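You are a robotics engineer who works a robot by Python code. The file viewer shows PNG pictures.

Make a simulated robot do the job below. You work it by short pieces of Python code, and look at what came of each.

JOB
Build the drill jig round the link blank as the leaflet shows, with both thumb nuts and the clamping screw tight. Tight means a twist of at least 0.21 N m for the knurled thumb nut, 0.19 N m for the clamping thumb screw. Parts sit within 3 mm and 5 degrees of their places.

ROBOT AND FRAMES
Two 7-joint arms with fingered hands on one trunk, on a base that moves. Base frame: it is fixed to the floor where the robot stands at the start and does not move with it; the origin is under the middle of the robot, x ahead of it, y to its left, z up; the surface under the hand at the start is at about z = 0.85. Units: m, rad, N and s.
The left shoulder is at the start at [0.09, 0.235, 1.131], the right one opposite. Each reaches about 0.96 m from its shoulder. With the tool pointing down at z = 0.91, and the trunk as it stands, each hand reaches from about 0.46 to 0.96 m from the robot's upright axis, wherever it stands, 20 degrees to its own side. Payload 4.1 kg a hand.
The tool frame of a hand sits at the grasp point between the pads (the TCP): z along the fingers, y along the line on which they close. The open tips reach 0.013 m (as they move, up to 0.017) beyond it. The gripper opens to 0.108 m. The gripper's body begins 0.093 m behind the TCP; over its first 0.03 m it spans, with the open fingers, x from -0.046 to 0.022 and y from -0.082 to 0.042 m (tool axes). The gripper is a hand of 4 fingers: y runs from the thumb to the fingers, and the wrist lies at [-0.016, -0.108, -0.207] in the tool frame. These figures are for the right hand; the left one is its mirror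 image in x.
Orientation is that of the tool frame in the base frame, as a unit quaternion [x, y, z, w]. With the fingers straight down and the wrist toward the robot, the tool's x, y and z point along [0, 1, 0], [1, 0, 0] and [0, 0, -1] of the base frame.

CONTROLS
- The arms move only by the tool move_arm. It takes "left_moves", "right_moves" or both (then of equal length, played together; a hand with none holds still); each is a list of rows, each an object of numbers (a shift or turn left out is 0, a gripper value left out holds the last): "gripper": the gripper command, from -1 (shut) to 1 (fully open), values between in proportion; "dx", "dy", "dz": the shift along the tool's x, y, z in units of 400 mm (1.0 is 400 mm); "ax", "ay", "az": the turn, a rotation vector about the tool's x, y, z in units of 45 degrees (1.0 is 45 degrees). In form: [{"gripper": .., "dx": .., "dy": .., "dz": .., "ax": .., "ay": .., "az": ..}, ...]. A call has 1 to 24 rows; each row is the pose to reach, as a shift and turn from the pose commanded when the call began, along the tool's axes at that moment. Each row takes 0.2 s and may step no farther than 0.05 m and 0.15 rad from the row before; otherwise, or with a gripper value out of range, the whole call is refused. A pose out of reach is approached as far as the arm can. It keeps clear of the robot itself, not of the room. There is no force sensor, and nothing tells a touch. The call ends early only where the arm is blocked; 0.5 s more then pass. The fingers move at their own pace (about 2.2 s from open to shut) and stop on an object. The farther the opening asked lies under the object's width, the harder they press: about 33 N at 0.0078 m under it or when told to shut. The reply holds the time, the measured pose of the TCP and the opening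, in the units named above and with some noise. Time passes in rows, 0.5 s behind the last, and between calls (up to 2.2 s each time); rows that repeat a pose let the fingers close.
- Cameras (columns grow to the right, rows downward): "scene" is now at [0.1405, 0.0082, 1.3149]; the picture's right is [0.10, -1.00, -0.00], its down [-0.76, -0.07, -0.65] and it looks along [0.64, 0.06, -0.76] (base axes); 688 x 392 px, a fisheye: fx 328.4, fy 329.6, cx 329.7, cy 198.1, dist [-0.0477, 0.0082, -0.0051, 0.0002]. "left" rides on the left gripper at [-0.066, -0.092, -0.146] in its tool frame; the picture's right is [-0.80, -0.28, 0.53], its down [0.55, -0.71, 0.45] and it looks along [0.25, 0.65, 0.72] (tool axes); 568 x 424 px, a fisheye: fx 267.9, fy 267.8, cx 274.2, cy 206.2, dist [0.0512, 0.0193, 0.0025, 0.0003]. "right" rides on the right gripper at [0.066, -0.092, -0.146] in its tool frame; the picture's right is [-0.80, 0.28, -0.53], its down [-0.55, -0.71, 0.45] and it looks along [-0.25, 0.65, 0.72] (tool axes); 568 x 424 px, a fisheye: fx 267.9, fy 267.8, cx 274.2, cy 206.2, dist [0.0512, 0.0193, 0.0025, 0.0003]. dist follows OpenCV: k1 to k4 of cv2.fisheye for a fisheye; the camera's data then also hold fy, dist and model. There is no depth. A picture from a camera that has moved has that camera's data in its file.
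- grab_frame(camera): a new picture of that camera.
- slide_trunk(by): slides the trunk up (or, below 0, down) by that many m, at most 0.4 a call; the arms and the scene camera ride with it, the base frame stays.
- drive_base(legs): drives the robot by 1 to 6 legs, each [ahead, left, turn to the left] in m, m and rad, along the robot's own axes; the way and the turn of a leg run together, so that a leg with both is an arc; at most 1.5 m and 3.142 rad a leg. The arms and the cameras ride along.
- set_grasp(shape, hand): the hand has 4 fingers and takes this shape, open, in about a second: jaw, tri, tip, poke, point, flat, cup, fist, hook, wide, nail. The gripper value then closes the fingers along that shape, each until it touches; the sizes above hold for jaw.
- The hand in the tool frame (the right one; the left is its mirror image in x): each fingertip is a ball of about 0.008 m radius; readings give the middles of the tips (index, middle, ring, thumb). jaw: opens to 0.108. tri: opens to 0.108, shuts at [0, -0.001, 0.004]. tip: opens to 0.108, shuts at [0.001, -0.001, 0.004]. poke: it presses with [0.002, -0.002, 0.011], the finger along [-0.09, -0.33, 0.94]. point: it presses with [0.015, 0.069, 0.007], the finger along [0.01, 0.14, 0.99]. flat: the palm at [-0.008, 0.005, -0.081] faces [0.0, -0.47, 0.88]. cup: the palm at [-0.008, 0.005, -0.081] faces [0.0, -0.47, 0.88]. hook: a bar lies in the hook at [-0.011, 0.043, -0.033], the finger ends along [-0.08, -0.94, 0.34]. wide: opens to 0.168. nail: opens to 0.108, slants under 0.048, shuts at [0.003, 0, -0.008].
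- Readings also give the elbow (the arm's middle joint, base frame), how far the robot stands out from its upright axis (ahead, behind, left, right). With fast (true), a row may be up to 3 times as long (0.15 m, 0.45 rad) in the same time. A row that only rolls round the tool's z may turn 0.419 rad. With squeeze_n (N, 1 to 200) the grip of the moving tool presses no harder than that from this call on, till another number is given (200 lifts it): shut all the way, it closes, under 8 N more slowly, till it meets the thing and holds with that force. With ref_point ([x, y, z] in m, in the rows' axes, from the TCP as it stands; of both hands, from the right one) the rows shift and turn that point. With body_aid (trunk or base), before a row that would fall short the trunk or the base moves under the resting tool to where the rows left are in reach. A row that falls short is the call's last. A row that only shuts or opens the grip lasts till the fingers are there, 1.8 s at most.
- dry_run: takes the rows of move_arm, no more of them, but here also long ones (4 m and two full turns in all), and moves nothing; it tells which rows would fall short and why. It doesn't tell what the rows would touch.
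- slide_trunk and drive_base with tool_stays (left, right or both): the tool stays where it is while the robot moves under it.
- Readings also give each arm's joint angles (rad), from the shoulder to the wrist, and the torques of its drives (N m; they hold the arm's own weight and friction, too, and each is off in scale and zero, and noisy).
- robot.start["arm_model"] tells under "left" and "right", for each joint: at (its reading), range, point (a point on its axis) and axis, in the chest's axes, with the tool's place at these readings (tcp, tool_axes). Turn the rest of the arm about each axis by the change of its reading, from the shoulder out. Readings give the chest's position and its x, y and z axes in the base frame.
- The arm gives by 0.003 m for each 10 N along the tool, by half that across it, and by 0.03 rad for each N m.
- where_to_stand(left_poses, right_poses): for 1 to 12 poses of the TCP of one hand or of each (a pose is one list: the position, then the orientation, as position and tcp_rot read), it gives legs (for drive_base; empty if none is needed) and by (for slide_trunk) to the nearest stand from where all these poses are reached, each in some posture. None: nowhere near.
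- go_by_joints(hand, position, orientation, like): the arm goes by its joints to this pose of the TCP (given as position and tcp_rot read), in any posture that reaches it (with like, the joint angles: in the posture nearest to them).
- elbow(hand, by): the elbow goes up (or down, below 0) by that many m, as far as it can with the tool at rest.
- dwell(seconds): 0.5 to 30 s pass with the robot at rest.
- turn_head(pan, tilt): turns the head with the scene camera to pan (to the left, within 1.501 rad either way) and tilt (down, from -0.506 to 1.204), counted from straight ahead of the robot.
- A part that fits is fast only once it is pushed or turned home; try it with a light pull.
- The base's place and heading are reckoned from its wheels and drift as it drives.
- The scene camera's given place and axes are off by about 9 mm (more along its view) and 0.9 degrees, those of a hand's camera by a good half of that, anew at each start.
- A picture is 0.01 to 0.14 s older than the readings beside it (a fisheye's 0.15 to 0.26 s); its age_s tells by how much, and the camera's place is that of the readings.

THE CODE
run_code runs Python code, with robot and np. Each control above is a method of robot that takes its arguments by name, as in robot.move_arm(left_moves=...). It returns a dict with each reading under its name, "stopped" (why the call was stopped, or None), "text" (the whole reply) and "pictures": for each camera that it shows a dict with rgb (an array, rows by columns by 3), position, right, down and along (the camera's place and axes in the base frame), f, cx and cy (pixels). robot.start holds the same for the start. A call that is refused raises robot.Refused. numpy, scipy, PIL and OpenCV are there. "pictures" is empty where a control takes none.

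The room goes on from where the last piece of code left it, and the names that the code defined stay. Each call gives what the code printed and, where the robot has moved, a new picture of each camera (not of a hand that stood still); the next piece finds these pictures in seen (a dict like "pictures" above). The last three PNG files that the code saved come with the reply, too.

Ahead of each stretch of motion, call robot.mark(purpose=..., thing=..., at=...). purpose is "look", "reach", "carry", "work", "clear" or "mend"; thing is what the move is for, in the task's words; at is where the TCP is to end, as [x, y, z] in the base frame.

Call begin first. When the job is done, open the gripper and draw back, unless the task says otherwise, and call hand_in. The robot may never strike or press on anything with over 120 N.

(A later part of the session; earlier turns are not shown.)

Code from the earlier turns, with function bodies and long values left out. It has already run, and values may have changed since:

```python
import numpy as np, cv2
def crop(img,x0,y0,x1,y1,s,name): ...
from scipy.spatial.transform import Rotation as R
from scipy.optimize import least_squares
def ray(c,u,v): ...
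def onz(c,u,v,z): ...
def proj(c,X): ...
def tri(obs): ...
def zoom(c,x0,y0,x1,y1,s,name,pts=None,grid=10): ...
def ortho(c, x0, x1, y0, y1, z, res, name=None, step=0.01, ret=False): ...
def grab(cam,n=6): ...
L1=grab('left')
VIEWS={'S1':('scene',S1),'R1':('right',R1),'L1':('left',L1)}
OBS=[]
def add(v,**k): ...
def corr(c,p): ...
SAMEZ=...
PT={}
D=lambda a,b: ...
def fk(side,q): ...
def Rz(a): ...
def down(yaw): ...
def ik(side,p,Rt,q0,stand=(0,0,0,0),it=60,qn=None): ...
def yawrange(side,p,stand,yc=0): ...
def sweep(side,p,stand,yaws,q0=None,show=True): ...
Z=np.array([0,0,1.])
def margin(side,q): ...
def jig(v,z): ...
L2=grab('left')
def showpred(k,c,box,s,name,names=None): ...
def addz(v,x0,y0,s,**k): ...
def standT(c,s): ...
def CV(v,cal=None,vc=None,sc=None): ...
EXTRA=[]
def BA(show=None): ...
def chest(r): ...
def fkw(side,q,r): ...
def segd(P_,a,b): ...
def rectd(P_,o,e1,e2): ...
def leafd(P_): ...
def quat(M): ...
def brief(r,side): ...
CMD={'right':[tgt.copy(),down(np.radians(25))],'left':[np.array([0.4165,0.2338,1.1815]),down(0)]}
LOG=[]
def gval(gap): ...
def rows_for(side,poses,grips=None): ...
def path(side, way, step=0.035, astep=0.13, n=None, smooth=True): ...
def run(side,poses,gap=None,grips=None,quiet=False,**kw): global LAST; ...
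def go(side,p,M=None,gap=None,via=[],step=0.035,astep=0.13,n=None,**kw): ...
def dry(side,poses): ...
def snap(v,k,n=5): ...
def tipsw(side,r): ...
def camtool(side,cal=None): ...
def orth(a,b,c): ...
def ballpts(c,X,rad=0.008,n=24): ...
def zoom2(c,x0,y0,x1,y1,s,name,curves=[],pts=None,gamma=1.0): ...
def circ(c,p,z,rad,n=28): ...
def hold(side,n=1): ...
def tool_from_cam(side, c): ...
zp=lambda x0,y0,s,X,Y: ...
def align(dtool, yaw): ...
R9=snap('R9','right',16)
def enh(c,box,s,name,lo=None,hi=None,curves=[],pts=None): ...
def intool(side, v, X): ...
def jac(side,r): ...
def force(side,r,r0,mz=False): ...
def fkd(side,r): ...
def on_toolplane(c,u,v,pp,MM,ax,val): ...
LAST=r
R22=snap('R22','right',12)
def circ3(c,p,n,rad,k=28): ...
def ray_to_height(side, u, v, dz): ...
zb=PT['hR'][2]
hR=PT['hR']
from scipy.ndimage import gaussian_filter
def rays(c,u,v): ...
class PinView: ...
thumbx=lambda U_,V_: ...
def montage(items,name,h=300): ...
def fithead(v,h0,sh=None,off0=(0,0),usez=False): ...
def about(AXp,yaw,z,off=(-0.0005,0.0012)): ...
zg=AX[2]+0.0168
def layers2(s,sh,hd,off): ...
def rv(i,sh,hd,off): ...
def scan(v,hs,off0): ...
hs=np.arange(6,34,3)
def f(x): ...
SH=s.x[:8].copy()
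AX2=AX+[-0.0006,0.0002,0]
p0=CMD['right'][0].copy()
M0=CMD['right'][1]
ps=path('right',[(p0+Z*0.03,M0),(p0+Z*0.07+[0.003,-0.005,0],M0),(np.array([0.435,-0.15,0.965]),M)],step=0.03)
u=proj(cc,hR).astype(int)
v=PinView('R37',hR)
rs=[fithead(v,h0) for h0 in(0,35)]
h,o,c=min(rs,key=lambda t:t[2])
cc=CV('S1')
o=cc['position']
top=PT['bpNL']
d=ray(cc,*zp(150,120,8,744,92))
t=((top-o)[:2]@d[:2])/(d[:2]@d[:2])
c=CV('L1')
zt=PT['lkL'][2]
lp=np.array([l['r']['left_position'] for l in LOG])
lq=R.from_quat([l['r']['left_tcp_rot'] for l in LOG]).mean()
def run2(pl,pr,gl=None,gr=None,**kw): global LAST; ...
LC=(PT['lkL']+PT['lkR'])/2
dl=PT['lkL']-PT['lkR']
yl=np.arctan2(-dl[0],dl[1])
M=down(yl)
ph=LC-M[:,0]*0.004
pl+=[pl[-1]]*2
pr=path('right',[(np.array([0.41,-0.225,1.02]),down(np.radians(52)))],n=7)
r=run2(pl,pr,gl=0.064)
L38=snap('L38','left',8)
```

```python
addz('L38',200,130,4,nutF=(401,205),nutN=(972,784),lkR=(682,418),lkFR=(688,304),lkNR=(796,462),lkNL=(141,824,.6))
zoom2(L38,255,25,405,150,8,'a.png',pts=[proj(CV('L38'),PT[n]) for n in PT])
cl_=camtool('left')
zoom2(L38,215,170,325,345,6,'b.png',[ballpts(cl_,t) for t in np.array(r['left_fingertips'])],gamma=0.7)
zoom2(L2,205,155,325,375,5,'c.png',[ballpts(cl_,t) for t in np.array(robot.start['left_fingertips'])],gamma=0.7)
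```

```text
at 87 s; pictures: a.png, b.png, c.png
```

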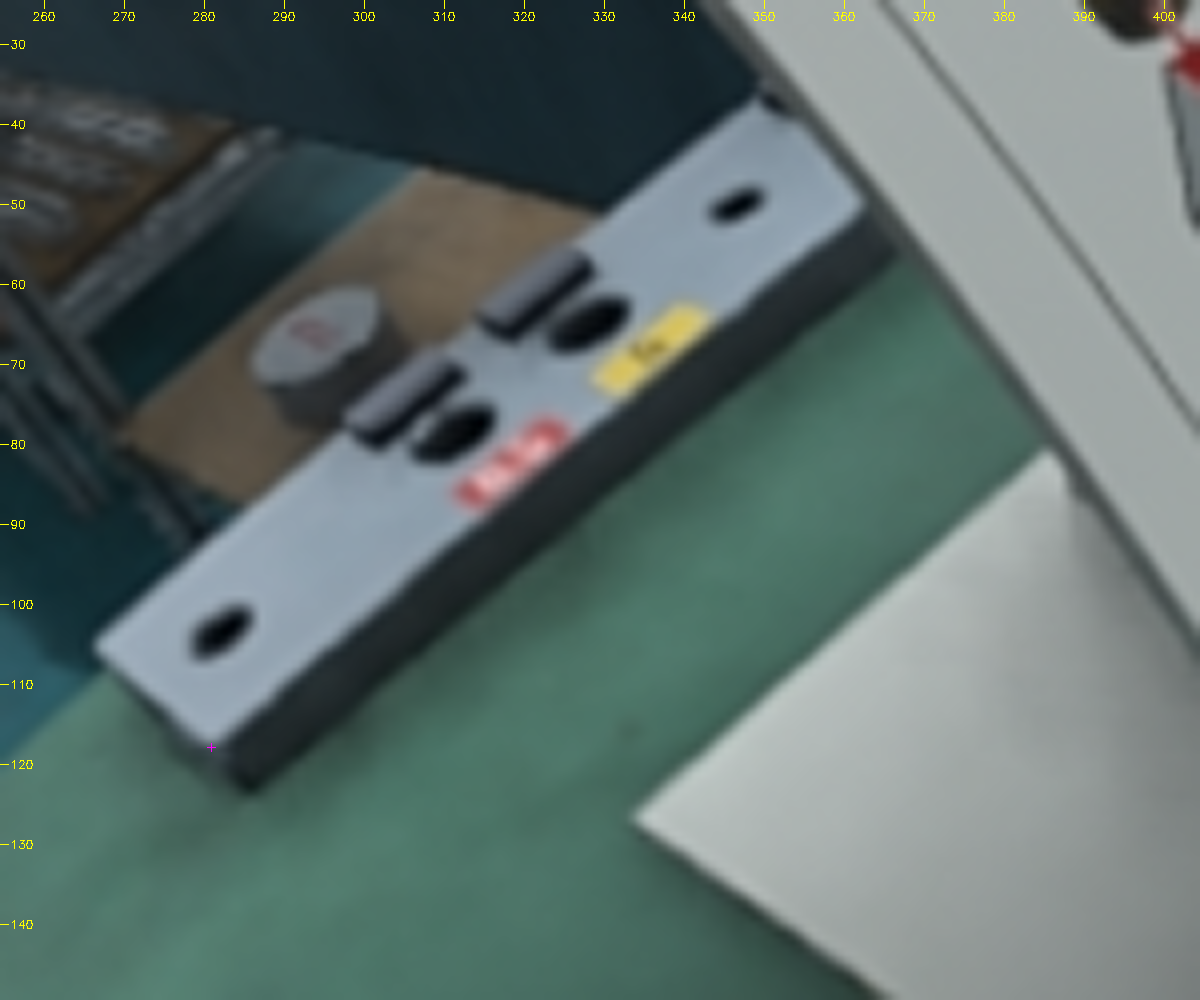

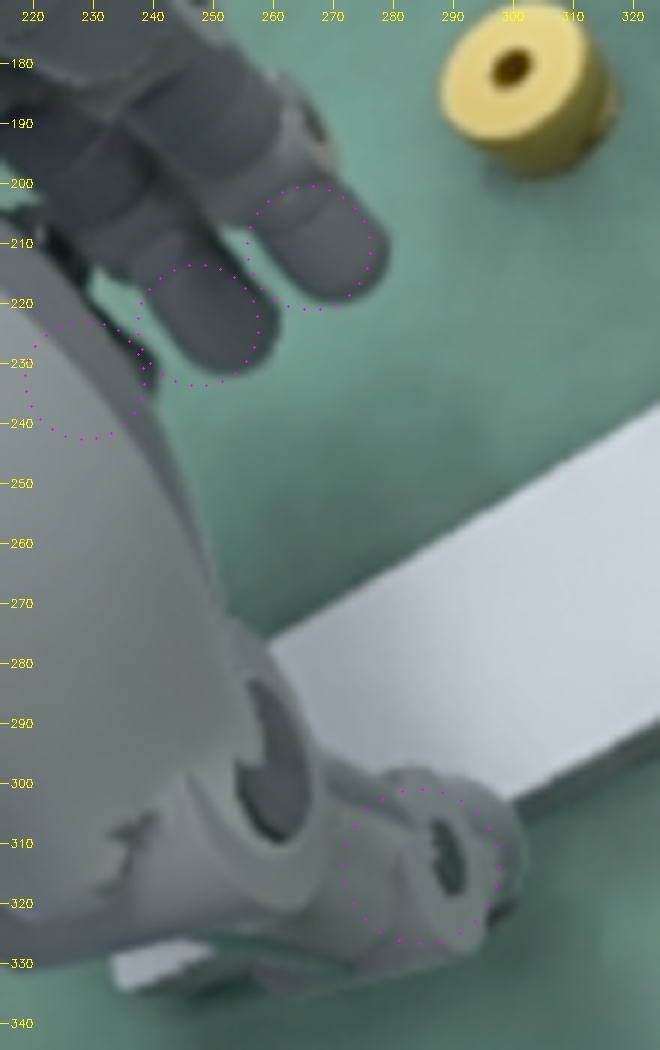

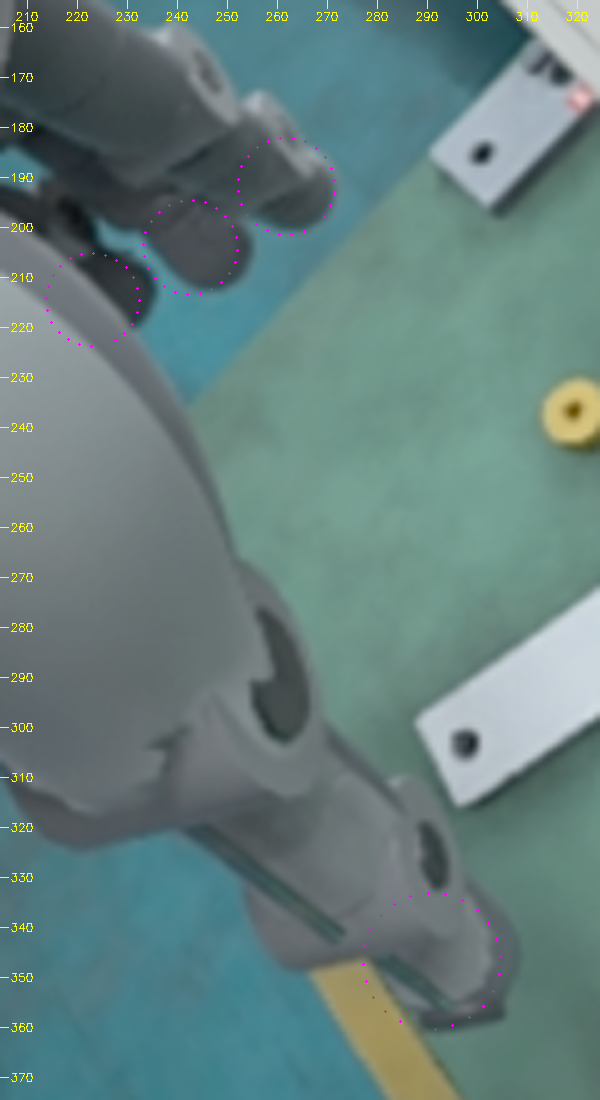

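```python
_t=np.array(robot.start['left_fingertips'])[[0,1,3]]
_o=proj(camtool('left'),_t)+np.array([[0.5,-1.0],[2.0,-1.0],[2.2,-0.3]])
EXTRA.append(lambda pt,cal,_t=_t,_o=_o:((proj(camtool('left',cal),_t)-_o)/1.5).ravel())
addz('L38',255,25,8,bpNL=(210,746),bpFL=(92,650),bpL=(223,632),bpRed=(454,434),bpYel=(589,324),bpScr=(737,204),lfRear=(632,819))
addz('L1',325,130,8,bpFL=(60,822),bpL=(187,835),bpRed=(361,655),bpFR=(765,75),bpYel=(463,552,.7),lfRear=(229*8/3+(320-325)*8,733*8/3+(20-130)*8,.6))
addz('L2',205,155,5,bpFL=(428,152),bpNL=(492,210),bpL=(483,152),nutF=(573,411),lkL=(466,743),lkNL=(457,809),lkFL=(413,721))
SAMEZ.append(['bpNL','bpFL','bpL','bpRed','bpYel','bpScr','bpFR','lkL'])
BA(['lkL','lkR','bpNL','bpFL','bpFR','bpL','bpRed','bpYel','bpScr','lfRear','lfBL','lfTL','hL','hR'])
LC=(PT['lkL']+PT['lkR'])/2
c_t=intool('left','L38',LC); d_t=intool('left','L38',PT['lkL'])-intool('left','L38',PT['lkR']); print(c_t,d_t,np.degrees(np.arctan2(d_t[1],d_t[0])))
```

```text
rms 0.7821471375816137
scene [13.3 -6.6  7.8 -9.2  0.4 -4.7] [1.6 1.6 1.3 2.3 2.1 1.7]
right [ 0.2 -1.  -9.8 -0.8 -7.7 -7.7] [0.6 0.7 1.1 1.6 1.4 1.4]
left [ 2.5  2.8 -1.8 -4.6  4.3 -1.6] [0.8 0.7 1.2 2.  2.1 1.7]
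stand 1 [-2.1  1.6  2. ]
out L1 lfRear [3.1 6.7]
lkL [0.4926 0.354  0.8648] [1.1 1.  1.2]
lkR [0.5079 0.2205 0.8647] [1.  0.7 1.2]
bpNL [0.7072 0.254  0.8648] [1.4 0.9 1.3]
bpFL [0.7564 0.2679 0.8648] [1.6 1.  1.3]
bpFR [0.819  0.0345 0.8648] [1.8 1.3 1.3]
bpL [0.7368 0.2446 0.8648] [1.5 0.9 1.3]
bpRed [0.7509 0.1927 0.8651] [1.5 0.9 1.3]
bpYel [0.7584 0.1618 0.8645] [1.7 0.9 1.3]
bpScr [0.7652 0.1275 0.8648] [2.2 1.2 1.3]
lfRear [0.6346 0.2036 0.8691] [10.1  0.9  9. ]
lfBL [0.4688 0.1479 0.8559] [0.9 0.7 1.2]
lfTL [0.6125 0.1908 1.1133] [1.4 0.8 1.4]
hL [0.3708 0.0684 0.876 ] [0.8 0.6 1.1]
hR [ 0.4101 -0.0601  0.876 ] [0.7 0.6 1.1]
[ 0.003  -0.0008  0.0534] [ 0.1343 -0.0009  0.0002] -0.38172668939279586
at 87 s; pictures: none, as the robot has not moved
```

```python
OBS[:]=[o for o in OBS if o[1]!='lfRear']; PT.pop('lfRear')
BA(['lkL','lkR','bpNL','bpFL','bpFR','bpL','bpRed','bpYel','bpScr','lfBL','lfTL','hL','hR'])
zt=0.849
print(onz(CV('L1'),395.8,263.8,zt),onz(CV('L38'),333.5,126.9,zt))
zoom2(L1,370,190,470,320,7,'a.png'); zoom2(L2,280,110,410,270,6,'b.png'); zoom2(L38,300,0,500,250,4,'c.png',pts=[proj(CV('L38'),PT[n]) for n in PT])
```

```text
rms 0.5113353126856581
scene [ 13.3  -6.6   8.2 -10.1   0.6  -2.6] [1.5 1.5 1.2 2.2 2.1 1.6]
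right [ 0.1 -0.8 -7.4 -3.6 -6.9 -5.4] [0.6 0.6 1.  1.6 1.4 1.3]
left [ 1.7  2.4  0.4 -2.5  5.1  0.8] [0.7 0.7 1.1 1.9 1.8 1.6]
stand 1 [-0.6  1.9  1.1]
lkL [0.4973 0.3568 0.8605] [0.9 0.9 1.1]
lkR [0.5122 0.222  0.8605] [0.8 0.7 1.1]
bpNL [0.7145 0.2554 0.8605] [1.2 0.8 1.1]
bpFL [0.7635 0.2689 0.8605] [1.4 0.9 1.1]
bpFR [0.8251 0.0334 0.8605] [1.6 1.2 1.1]
bpL [0.7435 0.2455 0.8605] [1.3 0.9 1.1]
bpRed [0.7575 0.193  0.8605] [1.3 0.9 1.1]
bpYel [0.7651 0.1619 0.8605] [1.5 0.9 1.1]
bpScr [0.7748 0.1263 0.8605] [1.7 1.  1.1]
lfBL [0.4722 0.1488 0.8522] [0.7 0.6 1.1]
lfTL [0.6179 0.1914 1.1109] [1.3 0.7 1.4]
hL [0.3731 0.0689 0.8729] [0.7 0.6 1. ]
hR [ 0.4121 -0.0602  0.8729] [0.6 0.5 1. ]
[0.6568 0.203  0.849 ] [0.6578 0.2039 0.849 ]
at 87 s; pictures: a.png, b.png, c.png
```

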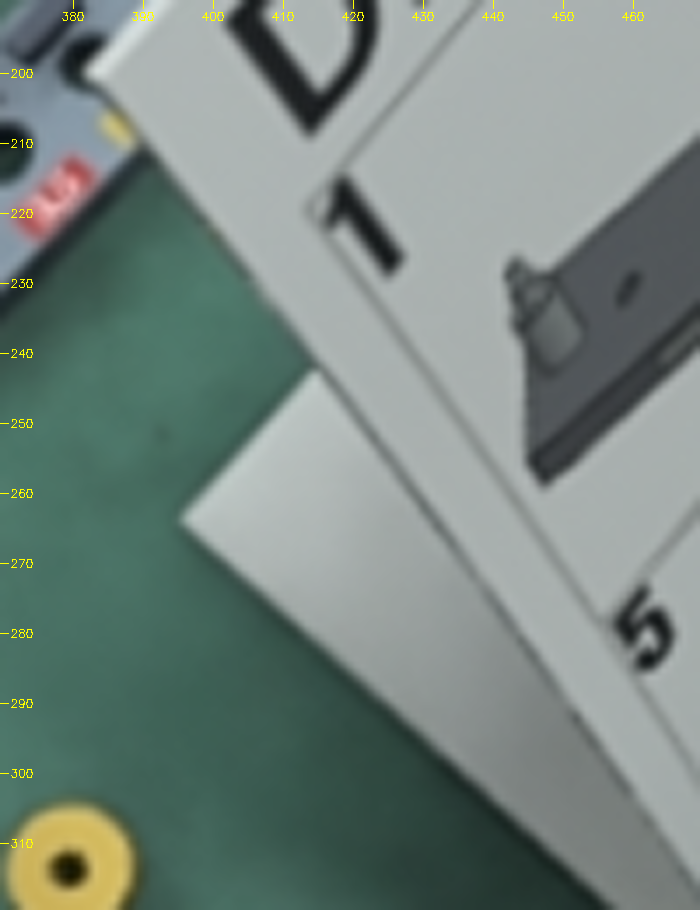

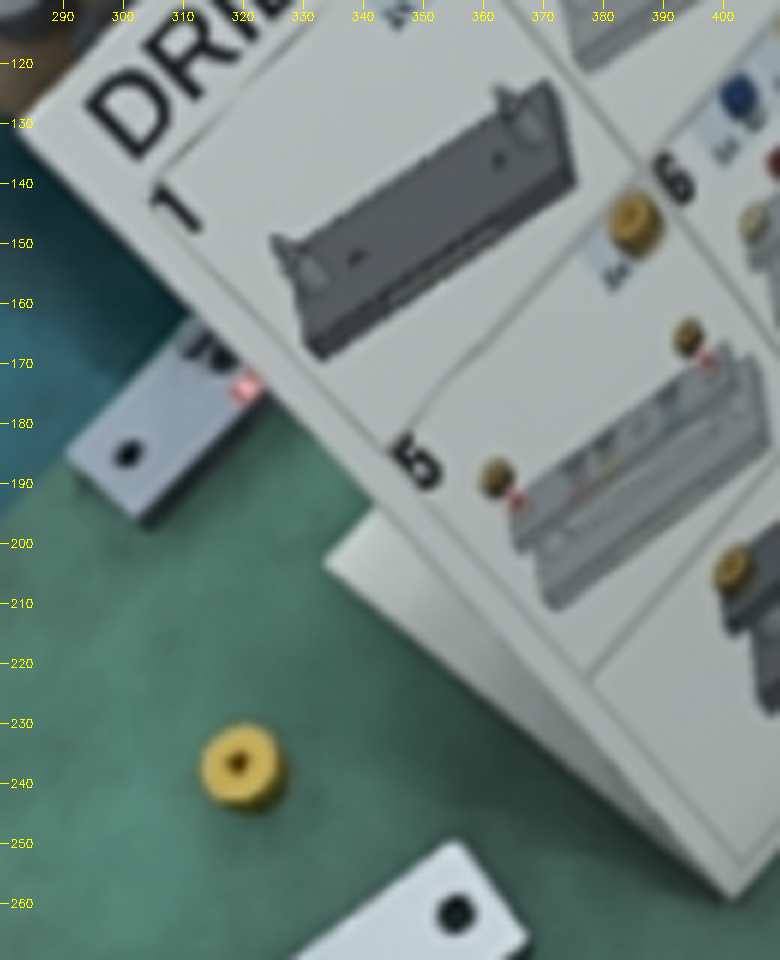

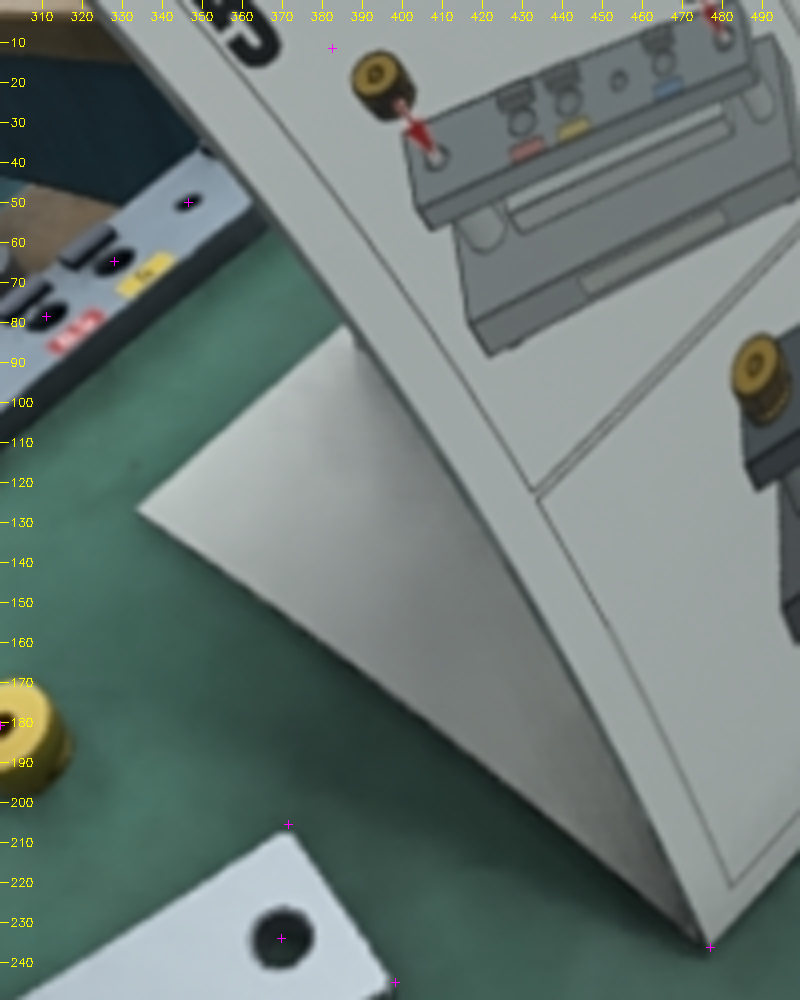

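```python
_BA=BA
def BA(show=None):
    for n in {o[1] for o in OBS}-set(PT):
        os_=[o for o in OBS if o[1]==n]
        if len(os_)>1: PT[n]=tri([(CV(o[0]),o[2],o[3]) for o in os_])[0]
    _BA(show)
LC=(PT['lkL']+PT['lkR'])/2
c_t=intool('left','L38',LC); d_t=intool('left','L38',PT['lkL'])-intool('left','L38',PT['lkR']); print(c_t,np.degrees(np.arctan2(d_t[1],d_t[0])))
rfree=r
M0=CMD['left'][1]; cw=CMD['left'][0]+M0@c_t; print(cw)
M=M0@R.from_rotvec([0,0,np.arctan2(d_t[1],d_t[0])]).as_matrix()
p=cw-M[:,0]*0.002; p[2]=cw[2]-0.0117+0.0150; print(p)
ps=path('left',[(p+Z*0.012,M)],step=0.02)+[(p+Z*0.005,M),(p+Z*0.001,M),(p,M),(p,M)]
r=run('left',ps,gap=0.058); brief(r,'left'); print('F',force('left',r,rfree))
L39=snap('L39','left',8)
zoom2(L39,200,150,440,370,5,'a.png',[ballpts(camtool('left'),t) for t in np.array(r['left_fingertips'])],pts=[proj(CV('L39'),PT[n]) for n in PT])
```

```text
[0.0045 0.0027 0.0565] -0.15090745627461652
[0.5073 0.2899 0.8585]
[0.5076 0.2879 0.8618]
t 89.1 stop None cmd [0.5076 0.2879 0.8618] read-cmd mm [-2.8 -1.   0.9] mrad [ 1.3  1.5 -3.8] gap 0.058 tq [18.52, 12.06, 7.39, 4.38, -1.03, 0.67, -0.06]
t 89.1 stopped None pos [0.5048, 0.2869, 0.8627] rot [0.668, 0.745, 0.0, -0.001] gap 0.058 
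 q [0.709, 0.96, -0.744, 1.822, 0.649, -1.288, 0.986] tq [18.52, 12.06, 7.39, 4.38, -1.03, 0.67, -0.06] 
 tips [[-0.0072, 0.0369, 0.0041], [0.0099, 0.0381, 0.0034], [0.0266, 0.0372, 0.0001], [0.0046, -0.0376, 0.0029]] elbow [0.1062, 0.4737, 1.022]
F [-0.5  0.4 -0. ]
at 89 s; pictures: scene, left, a.png
```

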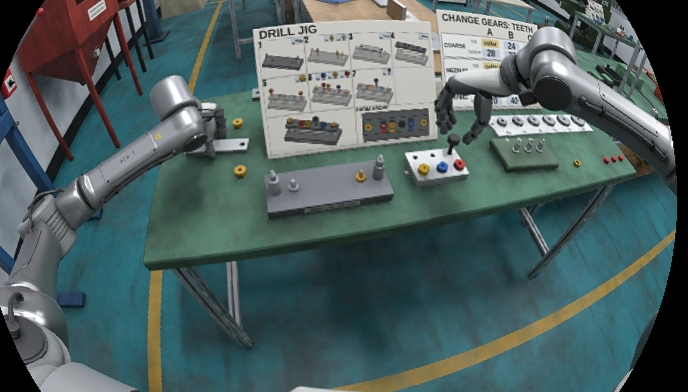

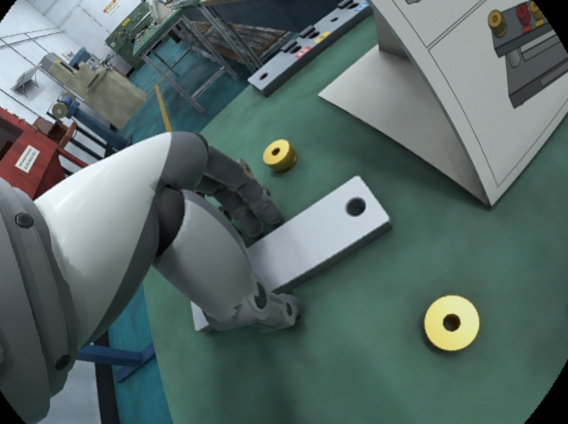

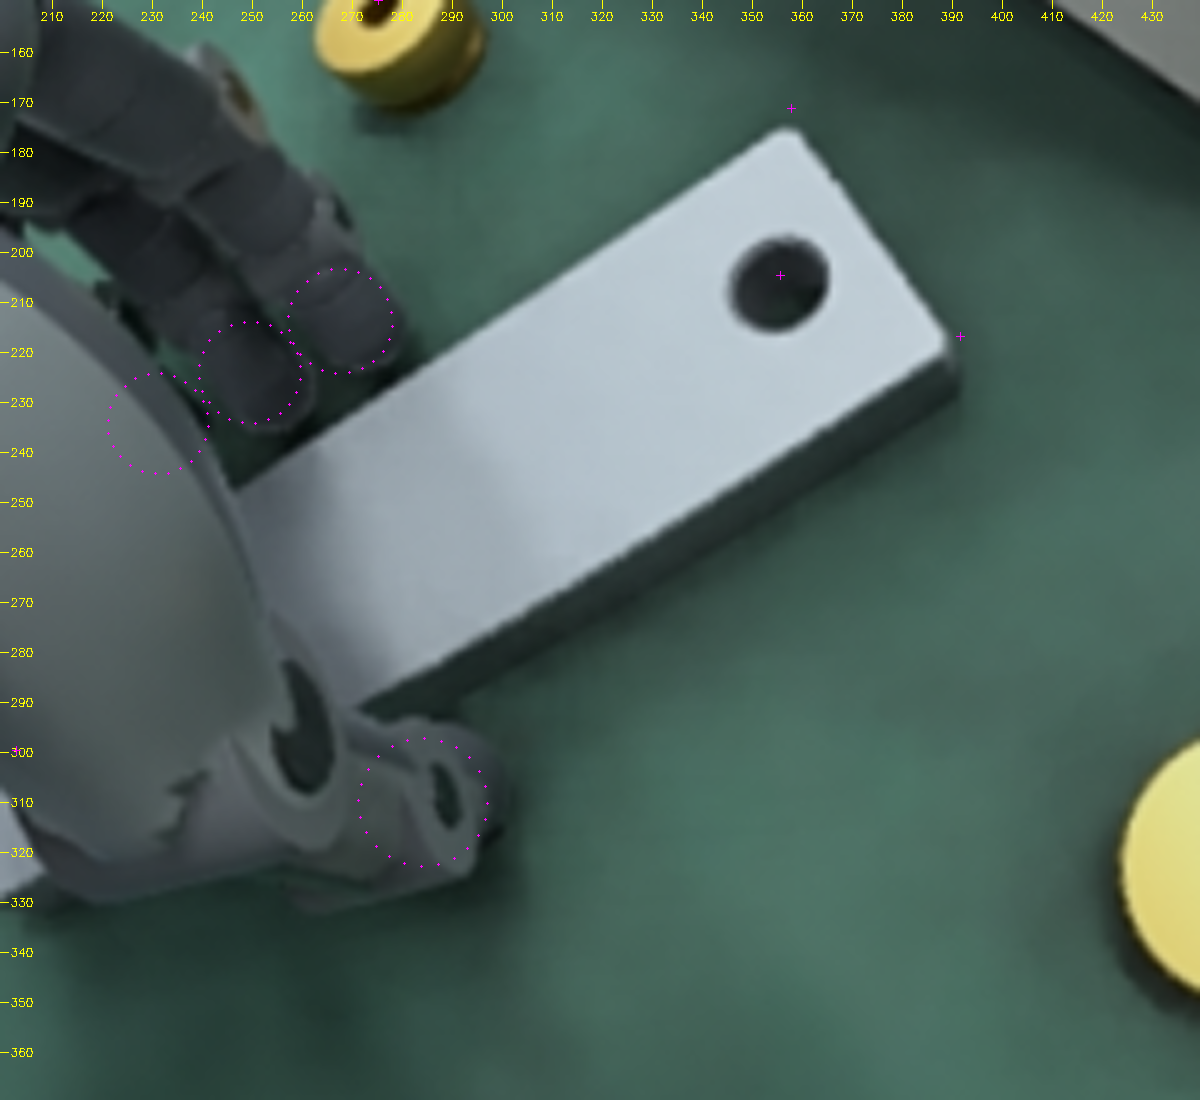

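```python
rfree=r
p=CMD['left'][0]-Z*0.0015; M=CMD['left'][1]
r=run('left',[(p,M)]*2); print('F',force('left',r,rfree))
r=run('left',[(p,M)]*2,grips=[-1,-1],squeeze_n=25); brief(r,'left'); print('F',force('left',r,rfree))
```

```text
t 89.9 stop None cmd [0.5076 0.2879 0.8603] read-cmd mm [-1.8 -0.   2.6] mrad [4.2 1.7 3.3] gap 0.0579 tq [17.38, 11.94, 6.73, 4.07, -0.82, 0.34, -0.04]
F [ 0.9 -0.5  1.3]
t 91.2 stop None cmd [0.5076 0.2879 0.8603] read-cmd mm [-1.   0.3  2.8] mrad [-1.3 -1.5  6.1] gap 0.0409 tq [16.28, 12.05, 6.27, 4.94, -0.14, 0.14, -0.14]
t 91.2 stopped None pos [0.5066, 0.2882, 0.8631] rot [0.664, 0.748, 0.0, 0.001] gap 0.0409 
 q [0.709, 0.956, -0.744, 1.819, 0.641, -1.286, 0.993] tq [16.28, 12.05, 6.27, 4.94, -0.14, 0.14, -0.14] 
 tips [[-0.0084, 0.0241, 0.0054], [0.0109, 0.0251, 0.0036], [0.0272, 0.022, 0.0009], [0.0038, -0.0339, 0.0042]] elbow [0.108, 0.4718, 1.0187]
F [4.8 0.6 1.2]
at 91 s; pictures: scene, left
```

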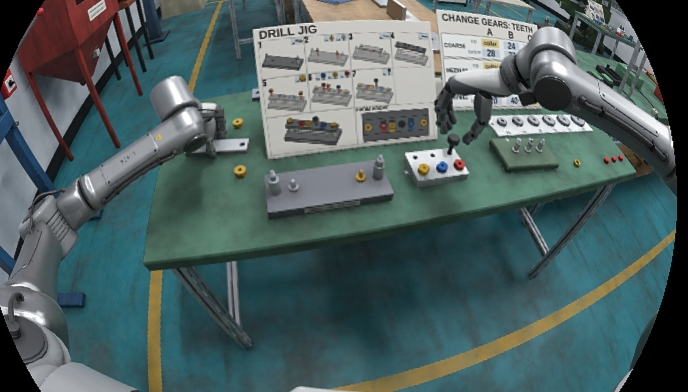

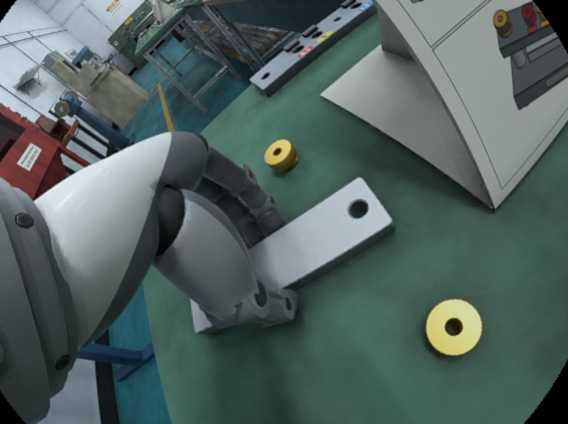

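```python
L40=snap('L40','left',8); cl_=camtool('left')
zoom2(L40,200,150,440,370,5,'a.png',[ballpts(cl_,t) for t in np.array(r['left_fingertips'])],pts=[proj(CV('L40'),PT[n]) for n in PT],gamma=0.7)
for z in (0.002,0.004): print([onz(cl_,*u,z) for u in[(358,208),(360.5,176.5),(395,224)]])
```

```text
[array([-0.0661, -0.0036,  0.002 ]), array([-0.0793,  0.0157,  0.002 ]), array([-0.0792, -0.0266,  0.002 ])]
[array([-0.0662, -0.0024,  0.004 ]), array([-0.0794,  0.0172,  0.004 ]), array([-0.0794, -0.0257,  0.004 ])]
at 91 s; pictures: a.png
```

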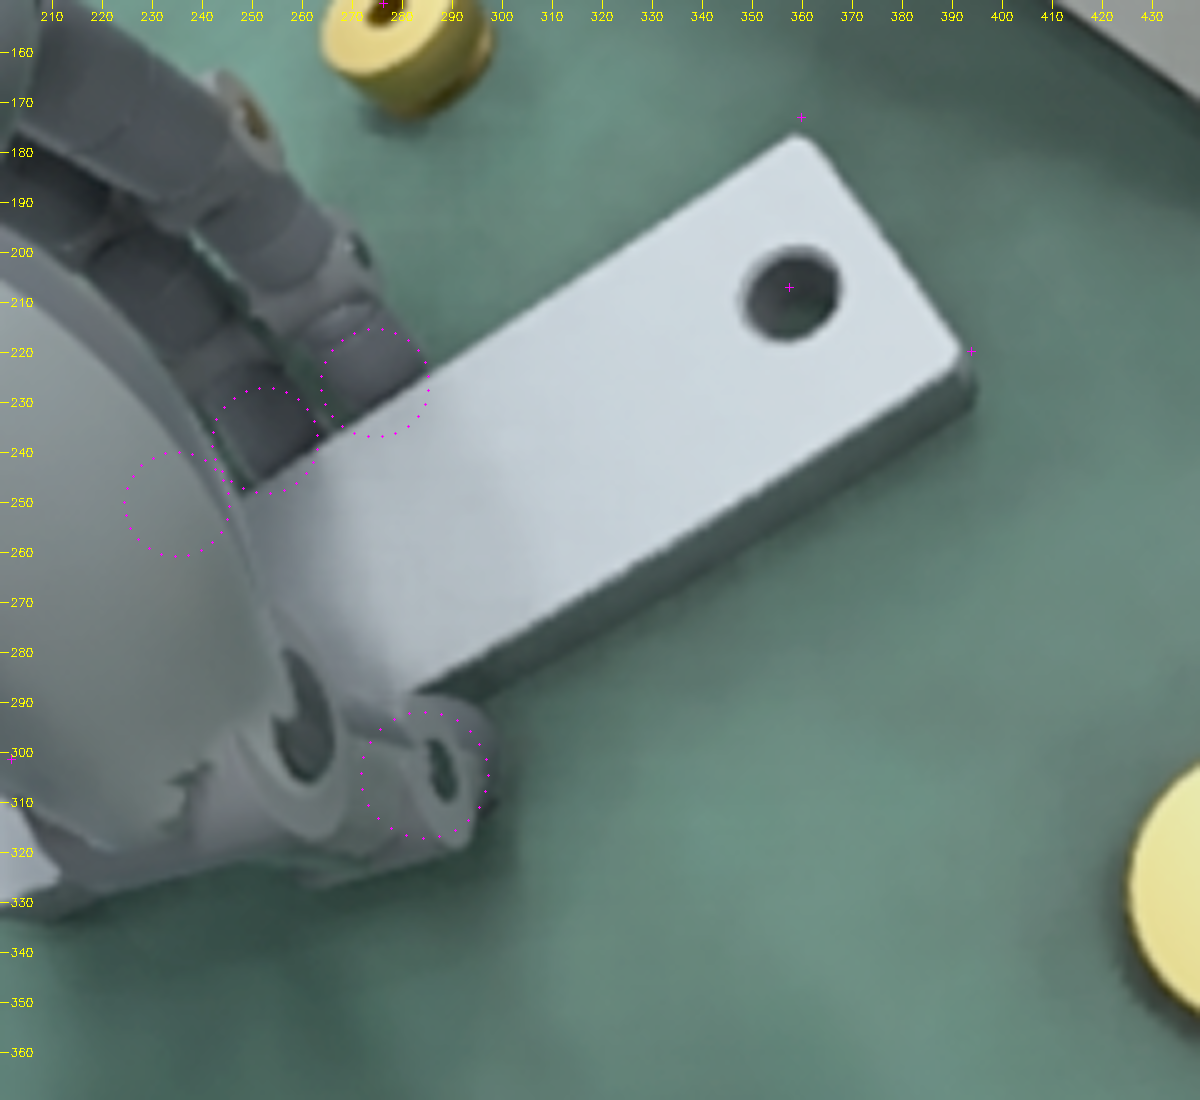

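```python
robot.mark(purpose='carry',thing='link blank',at=[0.393,0.004,0.896])
p0=CMD['left'][0].copy()
r=run('left',[(p0+Z*h,M) for h in(0.002,0.003,0.006,0.012,0.022,0.032,0.036)]); brief(r,'left'); print('F',force('left',r,rfree))
L41=snap('L41','left',8); S41=snap('S41','scene',8)
zoom2(L41,180,150,420,370,5,'a.png',[ballpts(cl_,t) for t in np.array(r['left_fingertips'])],gamma=0.7)
zoom2(S41,165,95,275,185,9,'b.png',gamma=0.8)
```

```text
t 93.1 stop None cmd [0.5076 0.2879 0.8963] read-cmd mm [-0.7 -0.1  0.3] mrad [1.3 1.5 3.3] gap 0.0296 tq [20.78, 12.15, 8.57, 4.68, -1.23, 0.81, -0.1]
t 93.1 stopped None pos [0.5069, 0.2878, 0.8966] rot [0.665, 0.747, 0.0, -0.001] gap 0.0296 
 q [0.749, 0.981, -0.716, 1.85, 0.698, -1.346, 0.983] tq [20.78, 12.15, 8.57, 4.68, -1.23, 0.81, -0.1] 
 tips [[-0.0086, 0.0205, 0.0043], [0.0103, 0.0215, 0.0032], [0.0279, 0.0213, 0.0003], [0.0034, -0.0306, 0.0032]] elbow [0.1155, 0.4764, 1.0362]
F [ 0.5  0.1 -2.5]
at 93 s; pictures: scene, left, a.png, b.png
```

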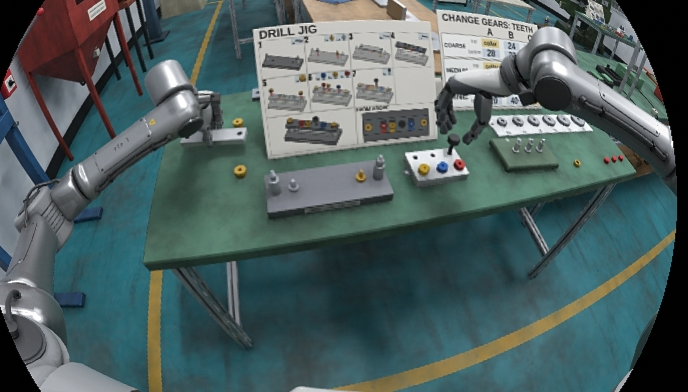

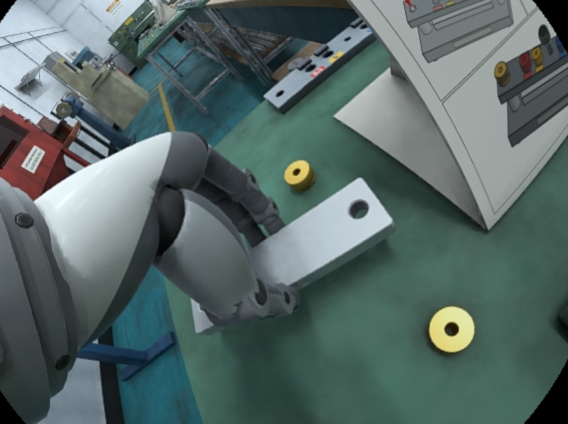

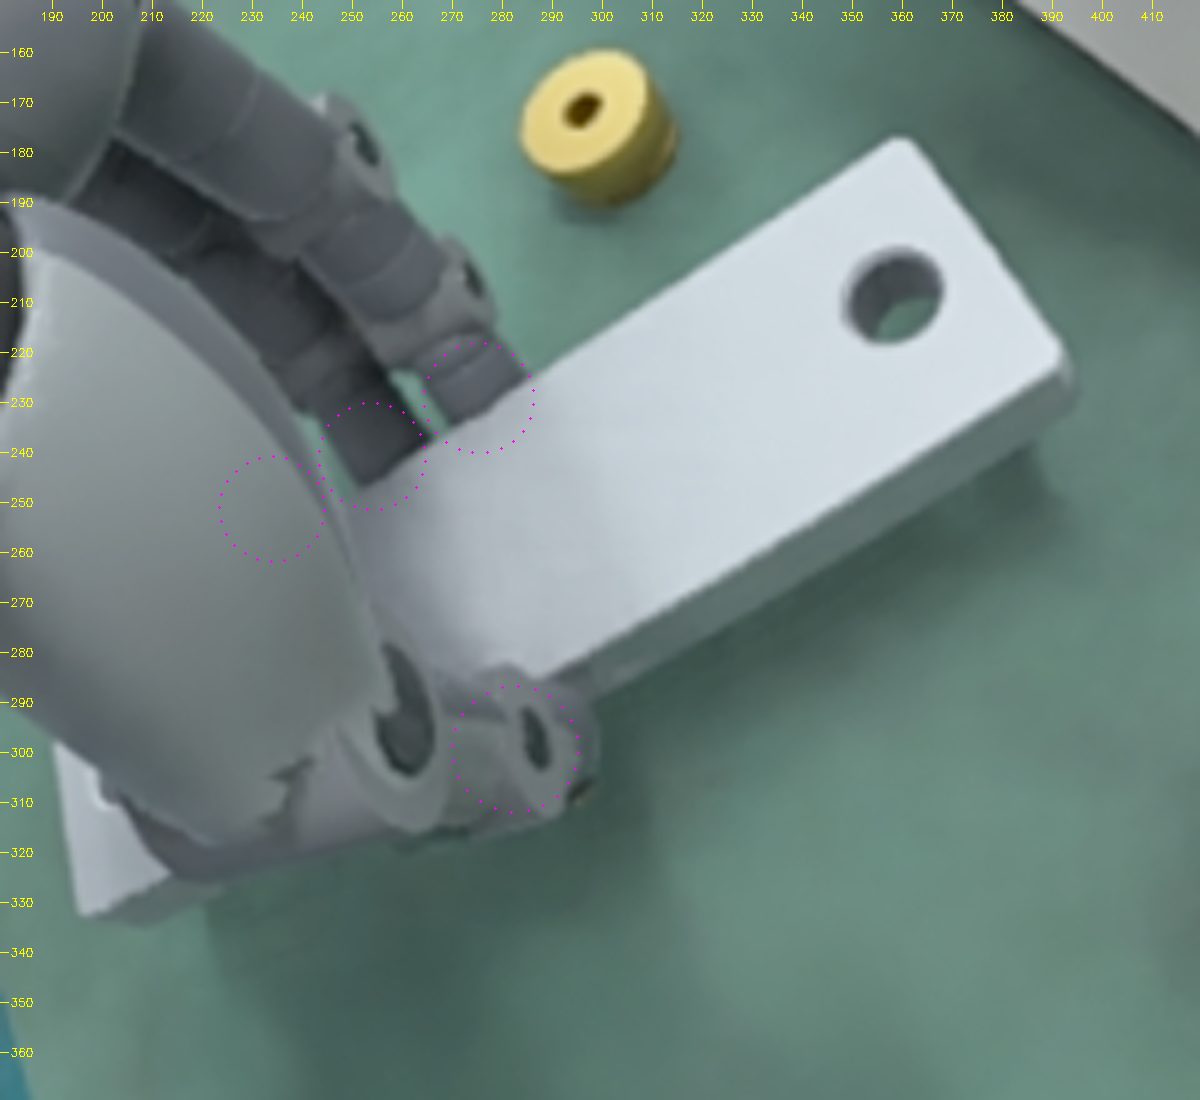

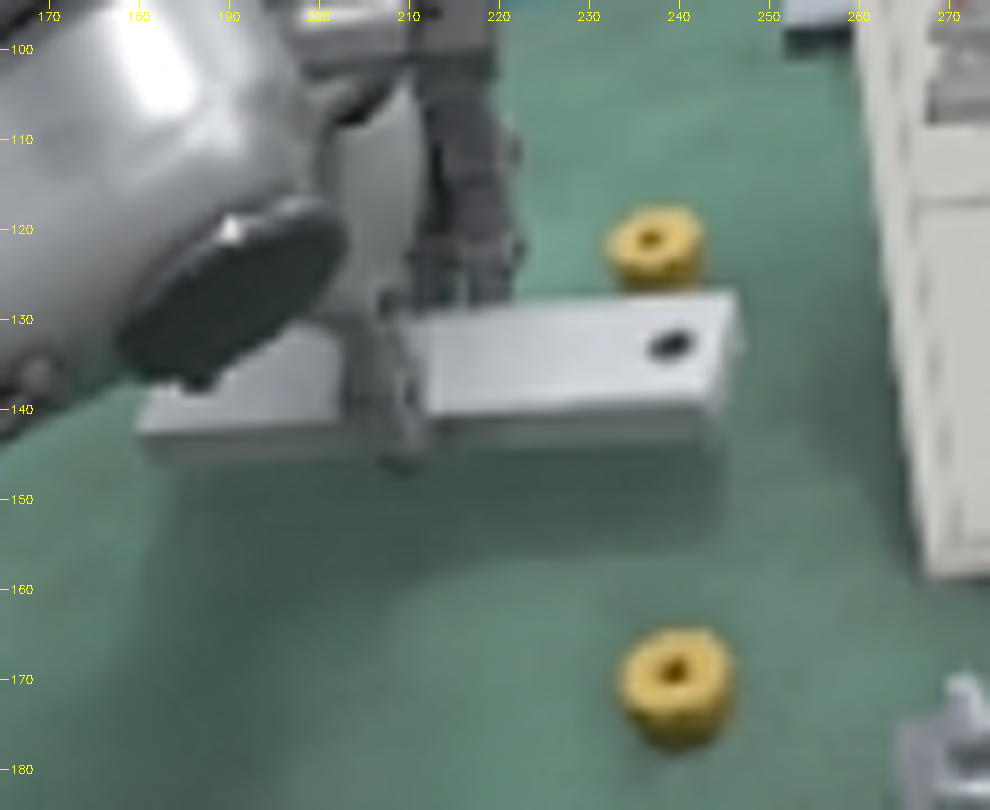

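```python
def edge_pts(c,curve,w=3.0,sign=0,ch=None):
    # refine image points of an ordered curve along its normals to the strongest gradient
    img=c['rgb'].astype(np.float32); g=img.mean(2) if ch is None else ch(img)
    t=np.gradient(curve,axis=0); n=np.stack([t[:,1],-t[:,0]],1); n/=np.linalg.norm(n,axis=1,keepdims=True)
    s=np.arange(-w,w+0.01,0.1); P_=curve[:,None]+n[:,None]*s[None,:,None]
    pr=cv2.remap(cv2.GaussianBlur(g,(0,0),0.6),P_[...,0].astype(np.float32),P_[...,1].astype(np.float32),cv2.INTER_CUBIC)
    d=gaussian_filter(np.gradient(pr,axis=1),(0,3)); d=np.abs(d) if sign==0 else d*sign
    k=d.argmax(1); return curve+n*s[k][:,None],n,d.max(1)*10,(k>0)&(k<len(s)-1)
def line3(a,b,n): return np.linspace(a,b,n)
def circ_m(x,y,rad,z=0,n=24,a0=0,a1=360):
    t=np.radians(np.linspace(a0,a1,n,endpoint=(a1-a0)<360)); return np.stack([x+rad*np.cos(t),y+rad*np.sin(t),np.full(n,z)],1)
def fitpose(items,x0,sig,it=3,w=3.0):
    # items: (camera in the frame of the pose, picture, list of model curves); pose = xyz + rotvec
    x=np.array(x0,float); T=lambda x,P_:R.from_rotvec(x[3:]).apply(P_)+x[:3]
    for i in range(it):
        data=[]
        for cam,pic,curves in items:
            for cu in curves:
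                q,n,m,ok=edge_pts(pic,proj(cam,T(x,cu)),w if i<it-1 else 1.5); ok&=m>2.0; data.append((cam,cu[ok],q[ok],n[ok]))
        f=lambda x:np.concatenate([((proj(cam,T(x,cu))-q)*n).sum(1)/0.4 for cam,cu,q,n in data if len(cu)]+[(x-x0)/sig])
        s=least_squares(f,x,loss='soft_l1',x_scale=0.001); x=s.x
    return x,np.sqrt(np.diag(np.linalg.inv(s.jac.T@s.jac))),np.sqrt(np.mean(s.fun**2))*0.4
# blank model: x along the length (left +), y across (far +), z down from its top face
hl,hw,hx=0.082,0.021,0.068
BLK=[line3([-0.078,hw,0],[-0.02,hw,0],20),line3([-0.078,-hw,0],[-0.015,-hw,0],20),line3([-hl,-0.017,0],[-hl,0.017,0],12),circ_m(-hx,0,0.0066),line3([hl,-0.018,0],[hl,0.0,0],8),line3([0.058,-hw,0],[0.078,-hw,0],6)]
for v in('L39','L40','L41'):
    c=VIEWS[v][1]
    x,sd,rms=fitpose([(cl_,c,BLK)],[0.002,-0.003,0.003,0,0,0],np.array([.003,.003,.003,.02,.02,.03]),4); print(v,x*1000,sd*1000,rms)
xB=x
Tm=lambda x,P_:R.from_rotvec(x[3:]).apply(P_)+x[:3]
zoom2(L41,180,150,420,370,5,'a.png',[proj(cl_,Tm(x,cu)) for cu in BLK],gamma=1.3)
```

```text
L39 [ 2.8233  0.487   5.3646 -2.4378 10.1817 -7.8118] [0.0881 0.2664 0.3799 7.7419 6.3014 3.5226] 0.29439601549550964
L40 [ 2.1611 -1.7545  4.6163 -1.6408 16.3618 -4.4192] [0.0902 0.2574 0.3699 7.7726 6.2458 3.4588] 0.3355980036638959
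L41 [ 2.0198 -1.8628  5.3068 -0.4771 15.5335 -5.3463] [0.1052 0.2694 0.3969 8.3273 6.8866 3.5922] 0.3756566234624385
at 93 s; pictures: a.png
```

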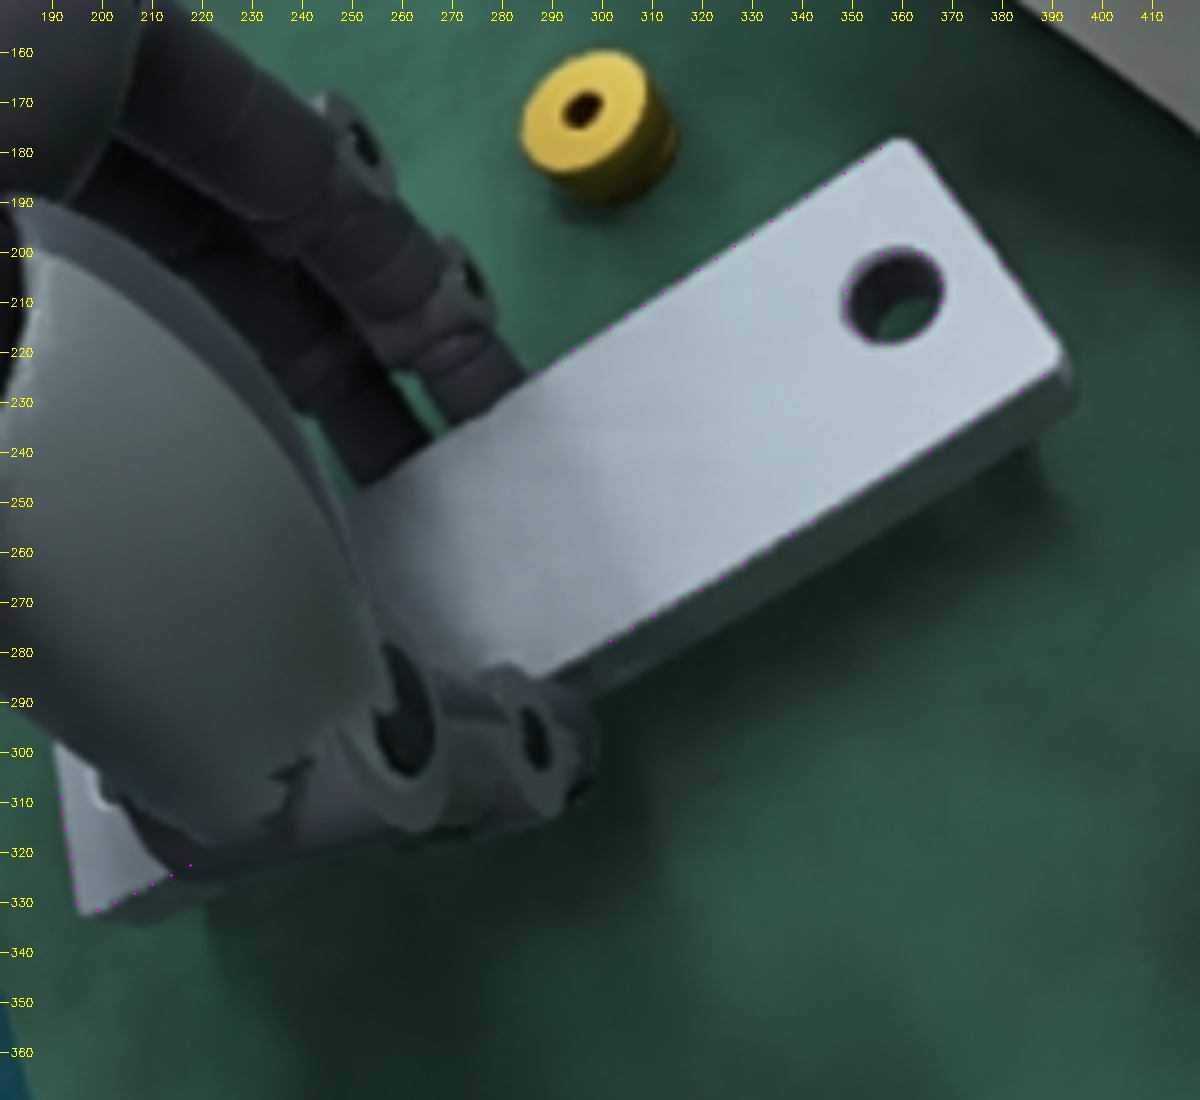

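```python
hl,hw,hx=0.0816,0.0208,0.0676
BLK=[line3([-0.077,hw,0],[-0.02,hw,0],20),line3([-0.077,-hw,0],[-0.015,-hw,0],20),line3([-hl,-0.017,0],[-hl,0.017,0],12),circ_m(-hx,0,0.0066),line3([hl,-0.018,0],[hl,0.0,0],8),line3([0.066,-hw,0],[0.078,-hw,0],5)]
sigB=np.array([.003,.003,.003,.01,.01,.03])
xB,sd,rms=fitpose([(cl_,L41,BLK)],[0.002,-0.003,0.003,0,0,0],sigB,4); print(xB*1000,sd*1000,rms)
JC=(PT['hL']+PT['hR'])/2; dl=PT['hL']-PT['hR']; TH=np.arctan2(-dl[0],dl[1]); print(JC,np.degrees(TH),np.linalg.norm(dl))
U=np.array([np.cos(TH),np.sin(TH),0]);V=np.array([-np.sin(TH),np.cos(TH),0])
def tool_for(x,P_,Mobj):
    # tool pose that puts the held thing (pose x in the tool frame) at P_, Mobj
    M=Mobj@R.from_rotvec(x[3:]).as_matrix().T; return P_-M@x[:3],M
zb=JC[2]
pe,Me=tool_for(xB,JC+Z*(0.024+0.012+0.007),down(TH)); print(pe)
p0=CMD['left'][0].copy(); M0=CMD['left'][1]
way=[(np.array([0.455,0.275,0.95]),M0),(np.array([0.405,0.21,0.972]),down(np.radians(10))),(np.r_[pe[:2]+V[:2]*0.02,0.972],Me),(np.r_[pe[:2],0.955],Me),(pe,Me)]
ps=path('left',way,step=0.03); ps+=[ps[-1]]*2; print(len(ps))
dry('left',ps)
```

```text
[ 1.7322 -2.6042  4.2347 -1.6047 10.6212 -3.7046] [0.0976 0.2328 0.344  6.6827 5.7796 3.1297] 0.33969216267630736
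[0.3926 0.0043 0.8729] 16.824940851617306 0.13493317065312366
[0.3956 0.0035 0.9201]
17
every row is in reach
left fingertips at the last pose, as now bent (base frame): [[0.417, 0.0, 0.916], [0.412, 0.019, 0.917], [0.407, 0.036, 0.921], [0.364, -0.003, 0.918]]
at 93 s; pictures: scene
```

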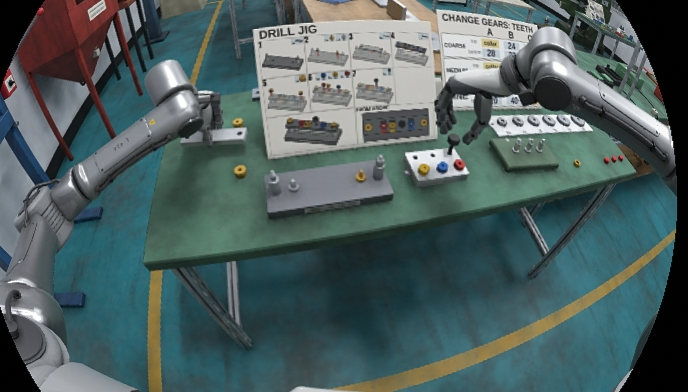

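```python
r=run('left',ps); brief(r,'left'); rfree=r
L42=snap('L42','left',8); R42=snap('R42','right',8); S42=snap('S42','scene',8)
zoom2(L42,130,130,450,400,4,'a.png',pts=[proj(CV('L42'),PT[n]) for n in PT],gamma=0.8)
zoom2(R42,110,50,240,225,6,'b.png',pts=[proj(CV('R42'),PT[n]) for n in PT])
zoom2(S42,255,140,400,225,8,'c.png',pts=[proj(CV('S42'),PT[n]) for n in PT])
```

```text
t 97.8 stop None cmd [0.3956 0.0035 0.9201] read-cmd mm [-1.2 -0.9  1.3] mrad [ 1.8  3.1 -1.8] gap 0.0296 tq [21.77, 6.66, 8.38, 2.83, -1.44, -0.27, -0.05]
t 97.8 stopped None pos [0.3944, 0.0026, 0.9214] rot [0.598, 0.801, -0.004, 0.002] gap 0.0296 
 q [1.323, 0.681, -1.398, 2.145, 0.784, -1.738, 2.0] tq [21.77, 6.66, 8.38, 2.83, -1.44, -0.27, -0.05] 
 tips [[-0.0086, 0.0205, 0.0043], [0.0103, 0.0215, 0.0032], [0.0279, 0.0213, 0.0003], [0.0034, -0.0306, 0.0032]] elbow [0.2458, 0.3292, 1.1369]
at 98 s; pictures: scene, left, a.png, b.png, c.png
```

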